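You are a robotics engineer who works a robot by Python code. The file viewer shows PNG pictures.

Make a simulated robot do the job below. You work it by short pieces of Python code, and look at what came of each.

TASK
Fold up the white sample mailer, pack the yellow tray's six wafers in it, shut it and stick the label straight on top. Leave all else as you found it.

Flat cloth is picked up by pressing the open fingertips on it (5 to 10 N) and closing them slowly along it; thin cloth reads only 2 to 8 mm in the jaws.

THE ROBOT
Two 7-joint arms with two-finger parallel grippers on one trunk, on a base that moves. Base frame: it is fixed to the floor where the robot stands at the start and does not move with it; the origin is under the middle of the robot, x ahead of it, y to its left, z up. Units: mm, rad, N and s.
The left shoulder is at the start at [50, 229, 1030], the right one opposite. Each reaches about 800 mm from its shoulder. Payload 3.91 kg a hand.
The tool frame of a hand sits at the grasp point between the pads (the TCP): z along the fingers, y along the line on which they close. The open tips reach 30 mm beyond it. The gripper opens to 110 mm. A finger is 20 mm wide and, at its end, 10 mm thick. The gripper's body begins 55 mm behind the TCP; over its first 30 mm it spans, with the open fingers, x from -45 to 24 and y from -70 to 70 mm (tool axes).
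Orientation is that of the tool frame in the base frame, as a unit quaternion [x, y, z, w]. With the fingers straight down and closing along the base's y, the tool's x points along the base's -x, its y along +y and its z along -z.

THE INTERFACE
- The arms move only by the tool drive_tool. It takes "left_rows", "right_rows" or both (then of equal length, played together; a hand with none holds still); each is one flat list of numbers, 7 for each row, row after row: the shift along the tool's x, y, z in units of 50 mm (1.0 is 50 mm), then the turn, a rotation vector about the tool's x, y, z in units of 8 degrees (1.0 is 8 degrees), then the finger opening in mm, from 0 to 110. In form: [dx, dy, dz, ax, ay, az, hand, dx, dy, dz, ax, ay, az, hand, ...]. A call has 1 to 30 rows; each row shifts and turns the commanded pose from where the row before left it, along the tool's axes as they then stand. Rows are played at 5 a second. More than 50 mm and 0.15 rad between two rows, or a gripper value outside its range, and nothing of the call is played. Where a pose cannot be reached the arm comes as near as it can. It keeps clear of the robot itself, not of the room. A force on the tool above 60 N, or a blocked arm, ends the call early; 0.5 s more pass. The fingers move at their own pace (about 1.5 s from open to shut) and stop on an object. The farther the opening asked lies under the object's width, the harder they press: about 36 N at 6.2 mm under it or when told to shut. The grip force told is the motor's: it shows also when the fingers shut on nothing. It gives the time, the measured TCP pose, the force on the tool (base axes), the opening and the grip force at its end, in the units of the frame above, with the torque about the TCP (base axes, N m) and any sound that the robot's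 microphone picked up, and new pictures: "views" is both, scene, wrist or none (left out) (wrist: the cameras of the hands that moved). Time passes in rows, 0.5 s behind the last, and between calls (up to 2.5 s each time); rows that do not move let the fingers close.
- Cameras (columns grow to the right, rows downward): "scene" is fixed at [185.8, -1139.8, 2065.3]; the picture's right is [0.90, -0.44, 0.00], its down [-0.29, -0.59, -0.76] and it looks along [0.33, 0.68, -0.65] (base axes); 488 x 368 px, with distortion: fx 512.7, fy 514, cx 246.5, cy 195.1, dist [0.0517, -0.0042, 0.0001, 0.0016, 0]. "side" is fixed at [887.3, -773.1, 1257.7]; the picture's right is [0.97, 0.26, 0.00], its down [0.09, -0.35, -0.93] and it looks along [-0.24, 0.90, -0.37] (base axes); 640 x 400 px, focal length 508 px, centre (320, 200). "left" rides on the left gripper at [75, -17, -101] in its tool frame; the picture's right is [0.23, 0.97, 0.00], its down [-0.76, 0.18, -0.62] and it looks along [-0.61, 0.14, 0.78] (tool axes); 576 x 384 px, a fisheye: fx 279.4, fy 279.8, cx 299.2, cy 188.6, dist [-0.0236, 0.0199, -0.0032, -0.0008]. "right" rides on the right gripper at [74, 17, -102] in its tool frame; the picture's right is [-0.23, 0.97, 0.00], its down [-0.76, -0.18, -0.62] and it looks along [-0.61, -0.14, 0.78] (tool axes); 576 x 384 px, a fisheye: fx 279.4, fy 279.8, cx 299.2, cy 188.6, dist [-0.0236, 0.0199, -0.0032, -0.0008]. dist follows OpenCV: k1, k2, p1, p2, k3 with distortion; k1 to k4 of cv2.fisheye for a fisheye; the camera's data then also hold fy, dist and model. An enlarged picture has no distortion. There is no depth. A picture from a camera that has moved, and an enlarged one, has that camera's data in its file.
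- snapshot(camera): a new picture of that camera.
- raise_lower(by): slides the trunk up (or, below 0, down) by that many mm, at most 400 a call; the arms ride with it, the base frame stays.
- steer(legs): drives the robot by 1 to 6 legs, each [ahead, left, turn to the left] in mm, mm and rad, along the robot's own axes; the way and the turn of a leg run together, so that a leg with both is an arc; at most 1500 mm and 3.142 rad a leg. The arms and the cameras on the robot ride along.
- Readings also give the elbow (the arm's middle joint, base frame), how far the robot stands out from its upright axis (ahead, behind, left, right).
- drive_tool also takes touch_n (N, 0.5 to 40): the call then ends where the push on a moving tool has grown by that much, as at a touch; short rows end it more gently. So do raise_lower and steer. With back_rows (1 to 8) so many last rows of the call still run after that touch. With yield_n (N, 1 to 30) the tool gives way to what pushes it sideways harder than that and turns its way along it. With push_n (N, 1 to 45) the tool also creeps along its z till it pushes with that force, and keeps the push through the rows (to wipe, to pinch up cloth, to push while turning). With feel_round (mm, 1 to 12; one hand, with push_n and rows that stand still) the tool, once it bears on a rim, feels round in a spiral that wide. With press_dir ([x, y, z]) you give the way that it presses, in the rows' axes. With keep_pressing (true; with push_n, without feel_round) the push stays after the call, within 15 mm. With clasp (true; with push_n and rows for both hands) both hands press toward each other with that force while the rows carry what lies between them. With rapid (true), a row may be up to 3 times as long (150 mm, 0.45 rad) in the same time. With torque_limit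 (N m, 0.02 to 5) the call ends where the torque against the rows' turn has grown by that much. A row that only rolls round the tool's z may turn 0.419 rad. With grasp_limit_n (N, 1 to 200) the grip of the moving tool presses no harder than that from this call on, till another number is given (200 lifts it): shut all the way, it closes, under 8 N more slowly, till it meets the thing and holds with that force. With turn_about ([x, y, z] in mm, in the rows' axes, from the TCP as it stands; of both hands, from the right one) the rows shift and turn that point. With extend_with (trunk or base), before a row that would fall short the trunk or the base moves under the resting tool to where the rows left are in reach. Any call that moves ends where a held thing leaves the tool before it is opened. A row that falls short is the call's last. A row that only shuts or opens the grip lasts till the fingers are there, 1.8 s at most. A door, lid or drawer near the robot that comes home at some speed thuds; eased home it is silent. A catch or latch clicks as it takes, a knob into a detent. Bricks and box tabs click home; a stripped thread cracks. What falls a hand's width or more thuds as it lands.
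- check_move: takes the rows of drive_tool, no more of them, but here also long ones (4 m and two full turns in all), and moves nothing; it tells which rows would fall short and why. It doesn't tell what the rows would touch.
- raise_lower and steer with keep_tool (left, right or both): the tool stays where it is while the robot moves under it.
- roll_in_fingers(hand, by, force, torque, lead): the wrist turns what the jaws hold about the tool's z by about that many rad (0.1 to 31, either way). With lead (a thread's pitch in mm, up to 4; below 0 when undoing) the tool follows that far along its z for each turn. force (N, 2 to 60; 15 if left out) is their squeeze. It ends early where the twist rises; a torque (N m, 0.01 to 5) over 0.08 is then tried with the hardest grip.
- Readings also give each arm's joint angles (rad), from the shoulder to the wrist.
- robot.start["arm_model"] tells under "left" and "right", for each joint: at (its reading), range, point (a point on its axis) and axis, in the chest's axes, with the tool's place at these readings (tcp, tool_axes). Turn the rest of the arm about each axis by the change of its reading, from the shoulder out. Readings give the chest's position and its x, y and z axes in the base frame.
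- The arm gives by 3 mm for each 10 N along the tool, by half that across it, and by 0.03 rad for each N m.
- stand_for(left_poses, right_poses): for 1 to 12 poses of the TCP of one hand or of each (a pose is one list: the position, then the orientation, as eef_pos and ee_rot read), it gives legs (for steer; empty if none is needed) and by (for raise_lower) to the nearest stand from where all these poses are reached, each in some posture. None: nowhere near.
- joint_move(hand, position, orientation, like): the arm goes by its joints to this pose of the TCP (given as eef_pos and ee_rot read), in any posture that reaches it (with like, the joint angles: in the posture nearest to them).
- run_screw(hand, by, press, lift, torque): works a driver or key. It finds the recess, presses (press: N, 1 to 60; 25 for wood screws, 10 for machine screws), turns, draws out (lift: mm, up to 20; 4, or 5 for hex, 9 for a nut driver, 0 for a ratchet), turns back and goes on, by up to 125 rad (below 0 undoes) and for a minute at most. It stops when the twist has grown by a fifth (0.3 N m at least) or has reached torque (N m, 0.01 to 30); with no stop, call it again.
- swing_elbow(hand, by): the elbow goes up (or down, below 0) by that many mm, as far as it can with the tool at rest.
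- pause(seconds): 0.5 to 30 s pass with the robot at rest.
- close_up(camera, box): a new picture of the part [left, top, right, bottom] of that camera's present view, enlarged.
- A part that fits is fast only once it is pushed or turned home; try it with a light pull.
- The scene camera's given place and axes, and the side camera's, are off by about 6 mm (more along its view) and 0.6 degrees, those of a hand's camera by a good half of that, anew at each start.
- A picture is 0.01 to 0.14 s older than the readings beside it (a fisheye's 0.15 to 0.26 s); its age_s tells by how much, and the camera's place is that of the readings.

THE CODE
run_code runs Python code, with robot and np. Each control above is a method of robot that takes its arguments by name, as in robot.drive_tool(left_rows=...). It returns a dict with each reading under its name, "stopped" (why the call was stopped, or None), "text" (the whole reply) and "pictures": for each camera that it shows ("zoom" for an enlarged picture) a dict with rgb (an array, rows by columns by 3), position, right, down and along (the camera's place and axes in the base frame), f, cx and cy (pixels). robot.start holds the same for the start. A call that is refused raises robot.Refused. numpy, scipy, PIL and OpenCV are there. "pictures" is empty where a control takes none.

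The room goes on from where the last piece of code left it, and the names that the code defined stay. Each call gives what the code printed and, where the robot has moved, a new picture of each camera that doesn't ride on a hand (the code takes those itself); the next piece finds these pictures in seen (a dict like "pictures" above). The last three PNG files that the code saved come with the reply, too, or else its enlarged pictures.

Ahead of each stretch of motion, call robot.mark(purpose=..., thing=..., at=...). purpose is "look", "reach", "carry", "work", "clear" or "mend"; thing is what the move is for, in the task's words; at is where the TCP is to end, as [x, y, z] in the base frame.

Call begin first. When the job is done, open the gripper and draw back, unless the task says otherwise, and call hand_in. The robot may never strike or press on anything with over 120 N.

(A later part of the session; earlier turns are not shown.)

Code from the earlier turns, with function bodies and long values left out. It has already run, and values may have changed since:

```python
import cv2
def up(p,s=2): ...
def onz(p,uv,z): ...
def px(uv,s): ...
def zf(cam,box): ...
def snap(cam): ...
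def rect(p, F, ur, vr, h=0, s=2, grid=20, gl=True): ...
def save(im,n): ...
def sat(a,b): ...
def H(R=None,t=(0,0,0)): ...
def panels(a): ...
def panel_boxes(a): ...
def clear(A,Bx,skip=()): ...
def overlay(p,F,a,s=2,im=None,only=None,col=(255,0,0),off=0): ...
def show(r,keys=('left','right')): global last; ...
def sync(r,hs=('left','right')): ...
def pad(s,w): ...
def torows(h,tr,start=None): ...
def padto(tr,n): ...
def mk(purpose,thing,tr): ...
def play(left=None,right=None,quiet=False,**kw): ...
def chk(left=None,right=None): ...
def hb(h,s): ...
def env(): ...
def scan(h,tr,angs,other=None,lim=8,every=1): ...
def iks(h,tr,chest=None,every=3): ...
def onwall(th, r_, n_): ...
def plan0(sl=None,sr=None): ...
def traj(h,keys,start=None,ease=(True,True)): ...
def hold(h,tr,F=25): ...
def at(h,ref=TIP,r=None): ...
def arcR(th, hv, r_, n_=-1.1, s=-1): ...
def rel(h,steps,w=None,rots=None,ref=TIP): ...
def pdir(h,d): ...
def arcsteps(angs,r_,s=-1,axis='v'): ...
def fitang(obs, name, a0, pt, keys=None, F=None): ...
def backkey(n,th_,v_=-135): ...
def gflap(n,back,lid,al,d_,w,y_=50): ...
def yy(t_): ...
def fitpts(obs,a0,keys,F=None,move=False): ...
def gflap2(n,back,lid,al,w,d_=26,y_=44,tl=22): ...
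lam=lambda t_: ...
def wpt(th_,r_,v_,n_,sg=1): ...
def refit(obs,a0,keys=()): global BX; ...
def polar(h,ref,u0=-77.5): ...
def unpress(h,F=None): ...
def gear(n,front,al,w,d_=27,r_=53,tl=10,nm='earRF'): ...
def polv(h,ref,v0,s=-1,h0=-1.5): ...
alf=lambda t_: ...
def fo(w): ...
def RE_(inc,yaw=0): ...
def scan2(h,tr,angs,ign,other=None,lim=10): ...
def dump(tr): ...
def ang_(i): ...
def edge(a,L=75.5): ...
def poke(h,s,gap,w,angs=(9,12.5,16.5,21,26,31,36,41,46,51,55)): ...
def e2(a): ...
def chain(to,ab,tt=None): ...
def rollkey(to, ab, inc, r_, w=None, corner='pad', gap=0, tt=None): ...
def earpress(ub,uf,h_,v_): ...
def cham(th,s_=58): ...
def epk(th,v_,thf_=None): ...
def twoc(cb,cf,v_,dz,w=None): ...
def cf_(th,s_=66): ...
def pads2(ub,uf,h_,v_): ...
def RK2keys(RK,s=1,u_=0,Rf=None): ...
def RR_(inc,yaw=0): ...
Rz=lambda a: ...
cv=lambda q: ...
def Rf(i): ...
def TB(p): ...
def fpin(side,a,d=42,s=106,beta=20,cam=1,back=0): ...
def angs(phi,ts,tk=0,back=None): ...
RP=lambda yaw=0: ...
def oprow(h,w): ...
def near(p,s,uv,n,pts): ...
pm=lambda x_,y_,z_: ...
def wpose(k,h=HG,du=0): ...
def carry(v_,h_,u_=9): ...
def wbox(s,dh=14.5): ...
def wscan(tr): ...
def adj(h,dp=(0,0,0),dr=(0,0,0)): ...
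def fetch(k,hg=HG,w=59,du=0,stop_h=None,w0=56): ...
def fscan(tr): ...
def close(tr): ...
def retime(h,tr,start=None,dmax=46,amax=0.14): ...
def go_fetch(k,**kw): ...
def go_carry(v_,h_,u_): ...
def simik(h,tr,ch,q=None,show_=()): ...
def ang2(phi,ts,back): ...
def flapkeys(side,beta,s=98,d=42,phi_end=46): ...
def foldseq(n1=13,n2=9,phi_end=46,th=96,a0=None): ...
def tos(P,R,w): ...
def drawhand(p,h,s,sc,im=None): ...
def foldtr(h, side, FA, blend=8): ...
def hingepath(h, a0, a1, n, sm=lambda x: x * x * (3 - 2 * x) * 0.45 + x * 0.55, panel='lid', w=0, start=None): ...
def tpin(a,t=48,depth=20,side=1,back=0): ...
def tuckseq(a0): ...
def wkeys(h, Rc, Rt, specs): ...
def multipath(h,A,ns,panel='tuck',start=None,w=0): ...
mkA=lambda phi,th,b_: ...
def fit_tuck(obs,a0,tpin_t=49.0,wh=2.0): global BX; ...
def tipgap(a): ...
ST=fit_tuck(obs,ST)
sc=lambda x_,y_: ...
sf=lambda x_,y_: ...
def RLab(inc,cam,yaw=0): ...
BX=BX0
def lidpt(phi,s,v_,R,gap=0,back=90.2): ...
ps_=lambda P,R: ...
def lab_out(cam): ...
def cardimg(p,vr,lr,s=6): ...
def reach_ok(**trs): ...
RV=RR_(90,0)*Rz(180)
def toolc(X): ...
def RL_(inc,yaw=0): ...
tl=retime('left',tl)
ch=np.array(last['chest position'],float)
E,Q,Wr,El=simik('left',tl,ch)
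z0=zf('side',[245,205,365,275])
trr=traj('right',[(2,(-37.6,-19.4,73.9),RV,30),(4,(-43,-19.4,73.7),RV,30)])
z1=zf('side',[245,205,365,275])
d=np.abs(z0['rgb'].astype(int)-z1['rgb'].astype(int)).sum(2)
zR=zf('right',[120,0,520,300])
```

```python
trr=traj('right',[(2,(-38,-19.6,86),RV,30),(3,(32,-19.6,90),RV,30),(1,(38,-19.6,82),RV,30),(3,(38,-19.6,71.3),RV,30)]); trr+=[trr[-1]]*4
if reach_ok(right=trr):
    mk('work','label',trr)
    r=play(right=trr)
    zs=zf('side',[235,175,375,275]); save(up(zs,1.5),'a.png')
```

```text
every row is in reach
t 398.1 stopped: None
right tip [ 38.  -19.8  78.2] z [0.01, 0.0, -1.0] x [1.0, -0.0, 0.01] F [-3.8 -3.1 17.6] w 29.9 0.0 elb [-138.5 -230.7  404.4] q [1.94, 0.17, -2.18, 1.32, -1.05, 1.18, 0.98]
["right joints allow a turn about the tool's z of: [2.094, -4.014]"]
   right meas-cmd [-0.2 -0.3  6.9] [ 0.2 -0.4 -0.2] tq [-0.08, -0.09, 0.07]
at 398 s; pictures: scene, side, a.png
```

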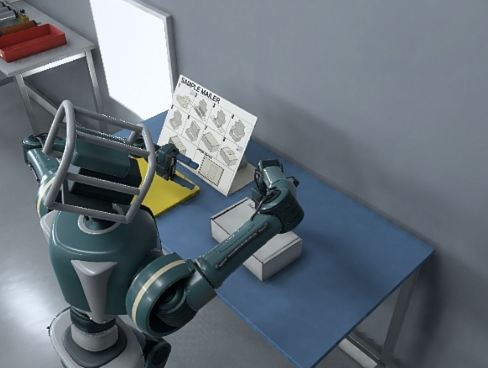

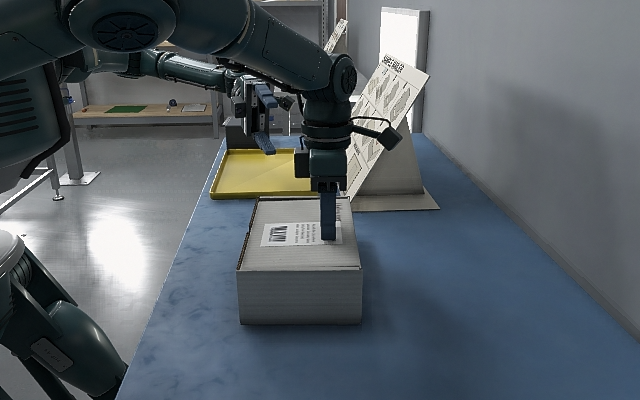

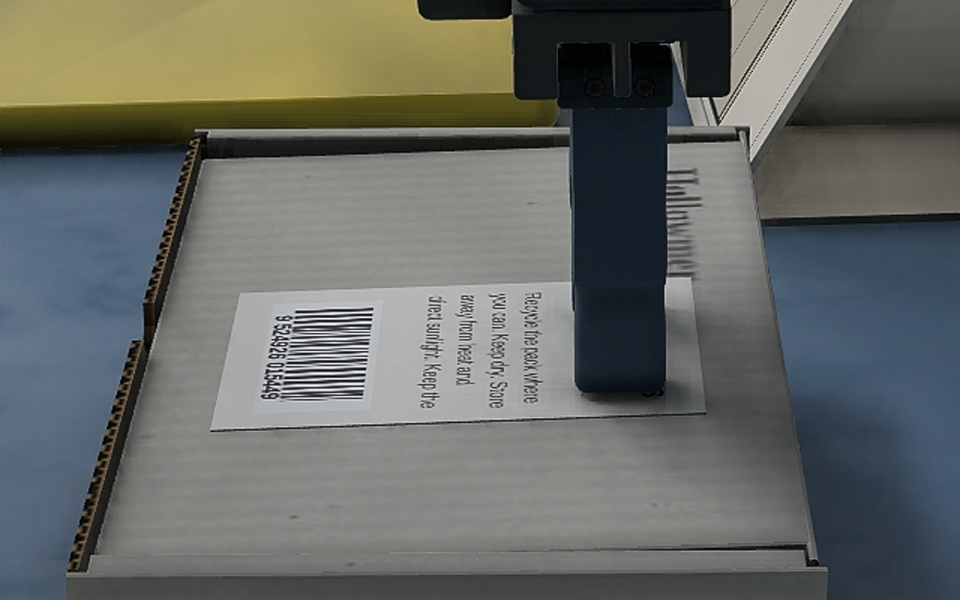

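```python
trr=traj('right',[(2,(38,-20,92),RV,30),(4,(22,-80,170),RR_(80,0)*Rz(180),65),(5,(-10,-215,225),RR_(65,0)*Rz(180),90)])
trr=retime('right',trr); print(len(trr))
scan('right',trr[1:],dict(ST,lid=91.7),lim=8)
if reach_ok(right=trr):
    mk('clear','label',trr)
    r=play(right=trr)
    zs=zf('side',[220,180,385,335]); zc=zf('scene',[195,185,315,290]); Rf=snap('right'); Lf=snap('left')
    save(up(zs,2),'a.png'); save(up(zc,2),'b.png'); save(np.hstack([up(Lf,1.4),up(Rf,1.4)]),'c.png')
```

```text
11
every row is in reach
t 400.8 stopped: None
right tip [  -6.9 -215.3  223.7] z [0.0, 0.42, -0.91] x [1.0, 0.0, 0.0] F [-1.   0.7  0.1] w 89.4 0.1 elb [-280.4 -447.3  406. ] q [2.23, 0.99, -2.08, 1.65, -0.87, 1.36, 0.58]
["right joints allow a turn about the tool's z of: [2.618, -3.665]"]
   right meas-cmd [ 3.1 -0.2 -1.3] [-0.2 -0.1  0.1] tq [-0.02, -0.03, -0.01]
at 401 s; pictures: scene, side, a.png, b.png, c.png
```

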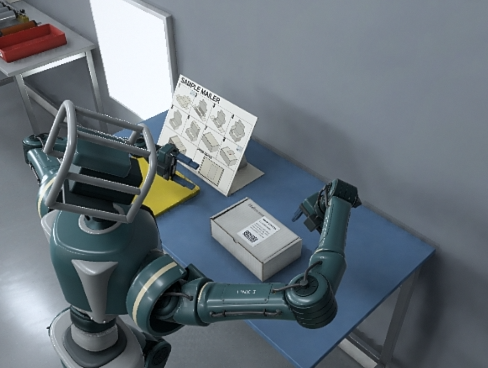

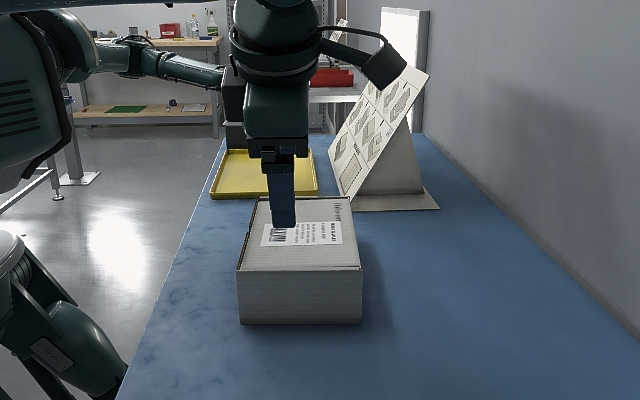

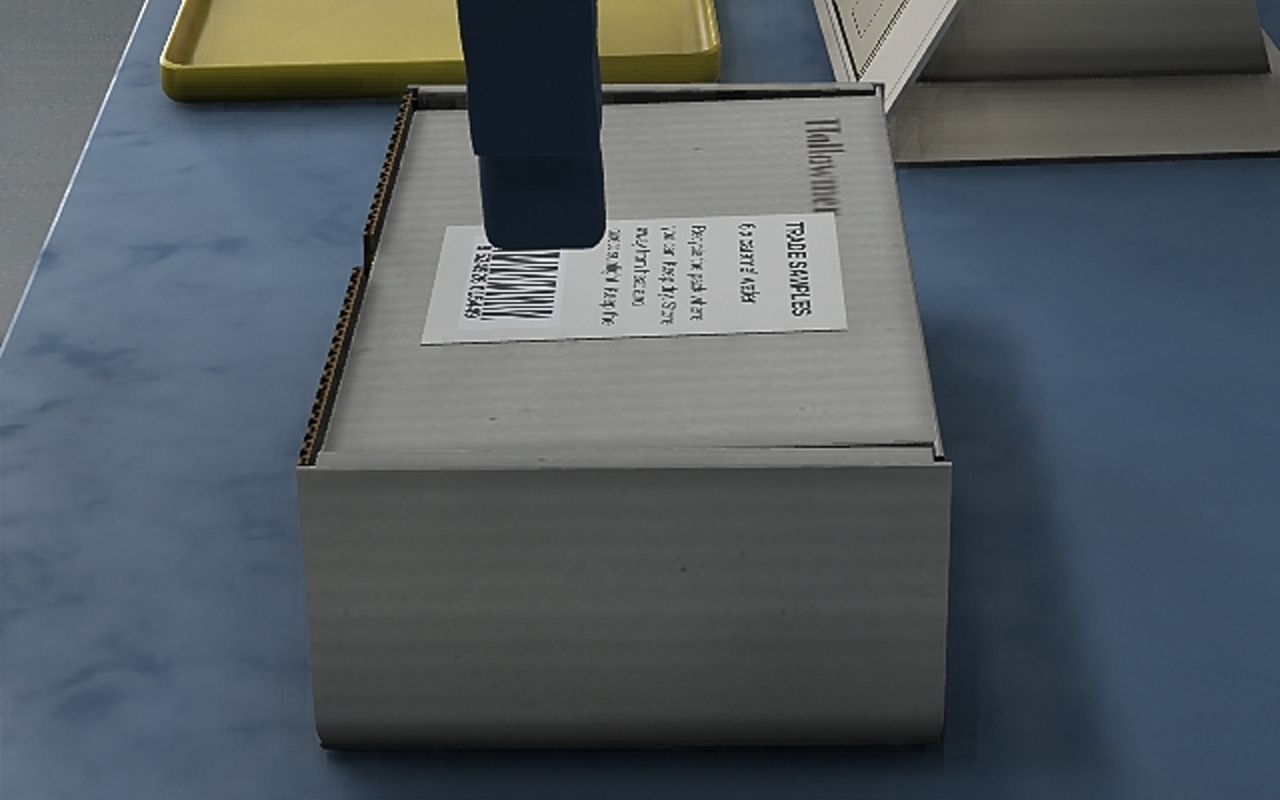

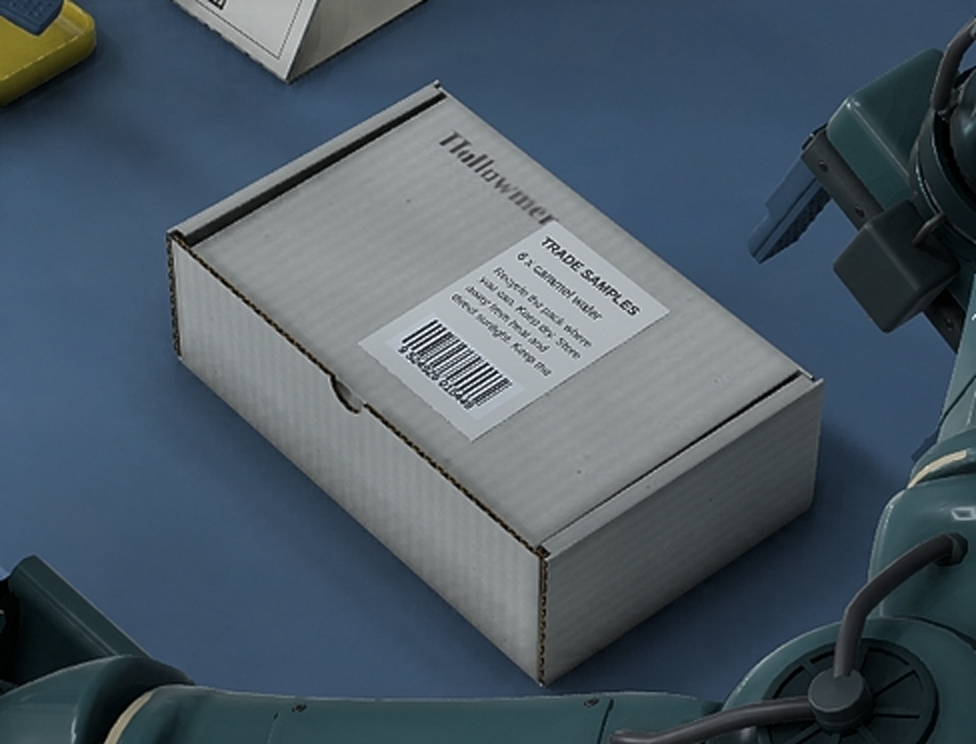

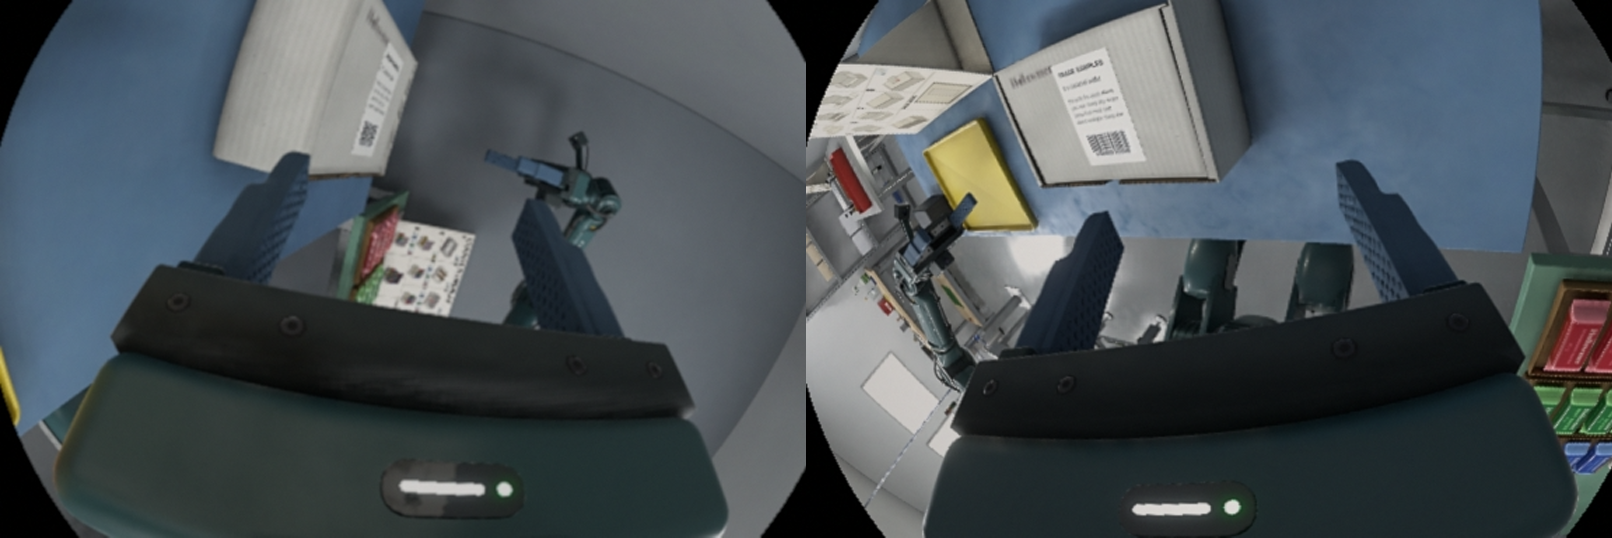

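```python
zr=zf('right',[120,0,330,150])
save(np.hstack([rect(zr,BX,(-95,95),(-140,140),h=77,s=3,grid=20),rect(zc,BX,(-95,95),(-140,140),h=77,s=3,grid=20)]),'a.png')
P=[BX.l(onz(zc,px(q,2)[None],BX.o[2]+h)[0]) for q,h in (((559,221),78.5),((670,311),78.5),((471,440),75.3),((359,344),75.3))]
P=np.array(P); print(P)
print('long edges deg',np.degrees(np.arctan2(P[0,1]-P[3,1],P[0,0]-P[3,0])),np.degrees(np.arctan2(P[1,1]-P[2,1],P[1,0]-P[2,0])))
s0=robot.start['pictures']; print(list(s0))
Sc=snap('scene'); Sd=snap('side')
save(np.hstack([up(s0['scene'],1.6),up(Sc,1.6)]),'b.png')
if 'side' in s0: save(np.hstack([up(s0['side'],1.25),up(Sd,1.25)]),'c.png')
```

```text
[[ 58.2  19.3  78.5]
 [ 56.7 -54.2  78.5]
 [-56.9 -53.6  75.3]
 [-56.6  20.5  75.3]]
long edges deg -0.5548131735833544 -0.3092187089806354
['scene', 'right', 'left', 'side']
at 401 s; pictures: a.png, b.png, c.png
```

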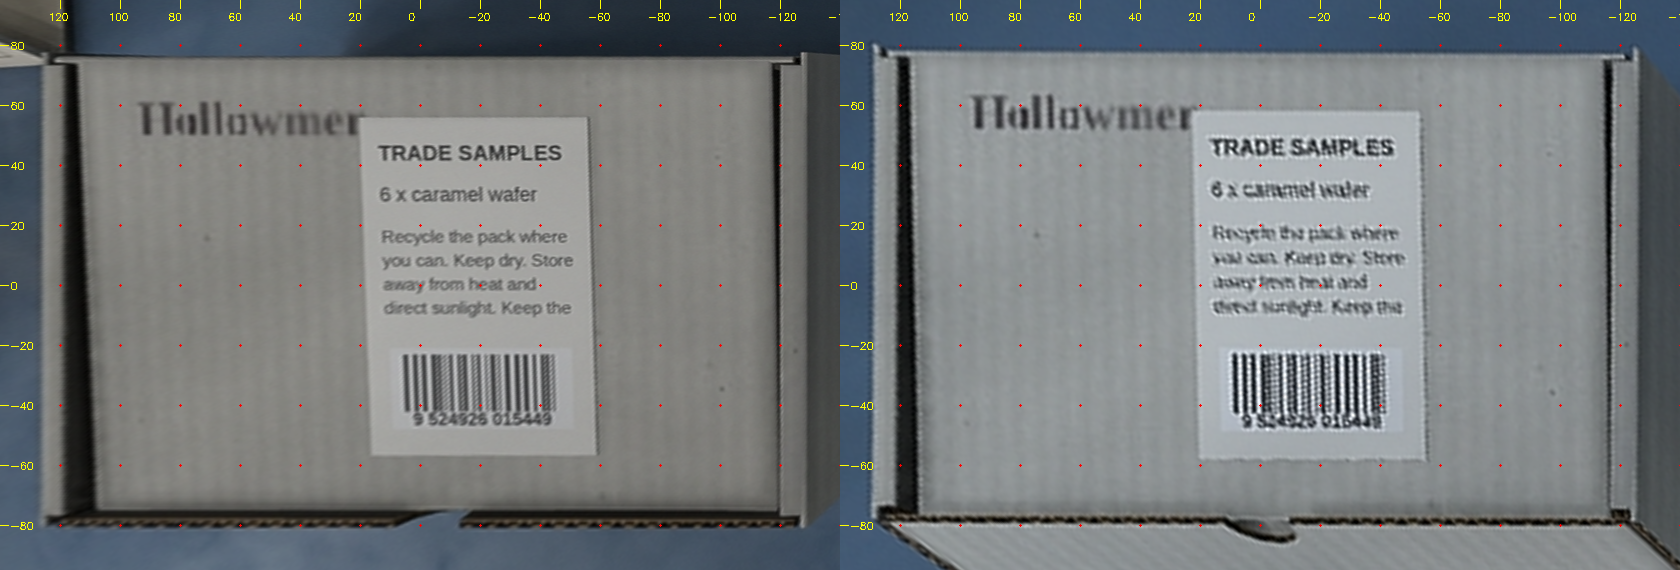

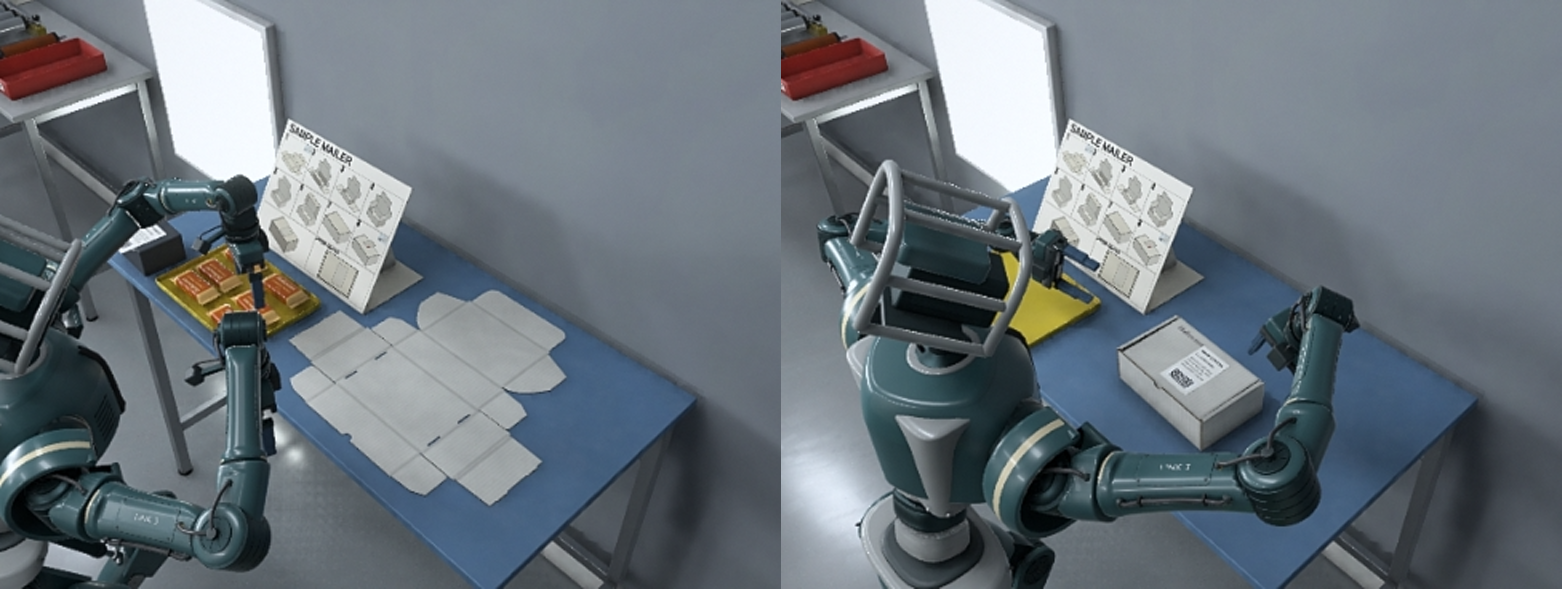

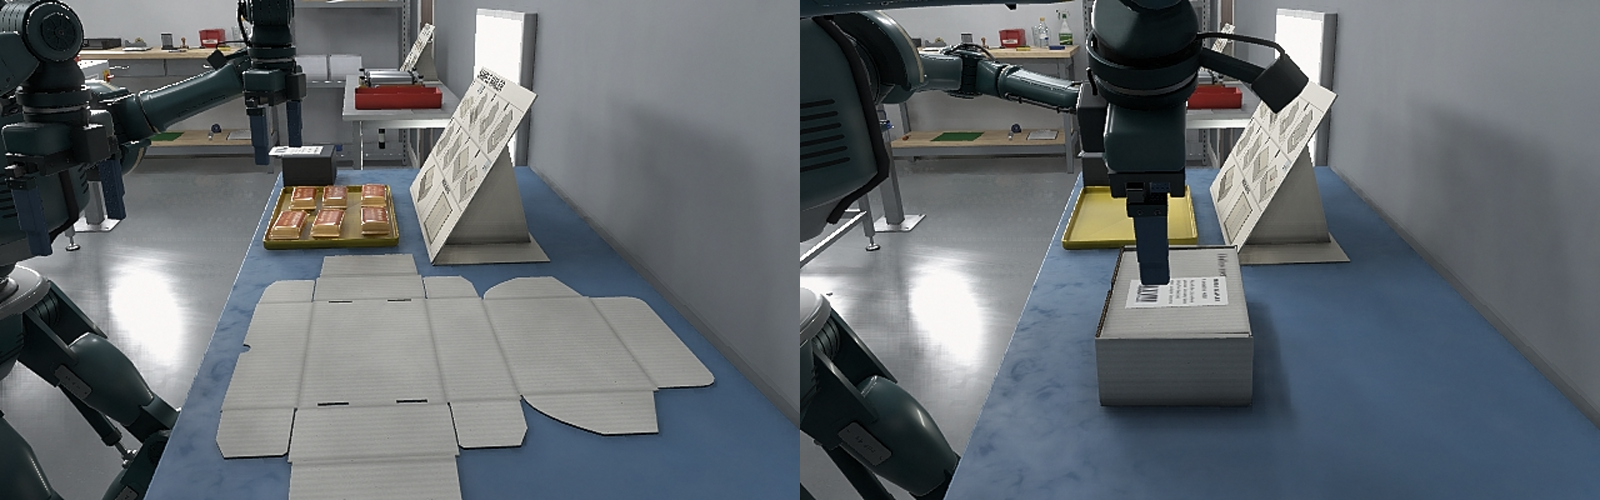

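Request:
hand_in()

```text
Handed in.
```

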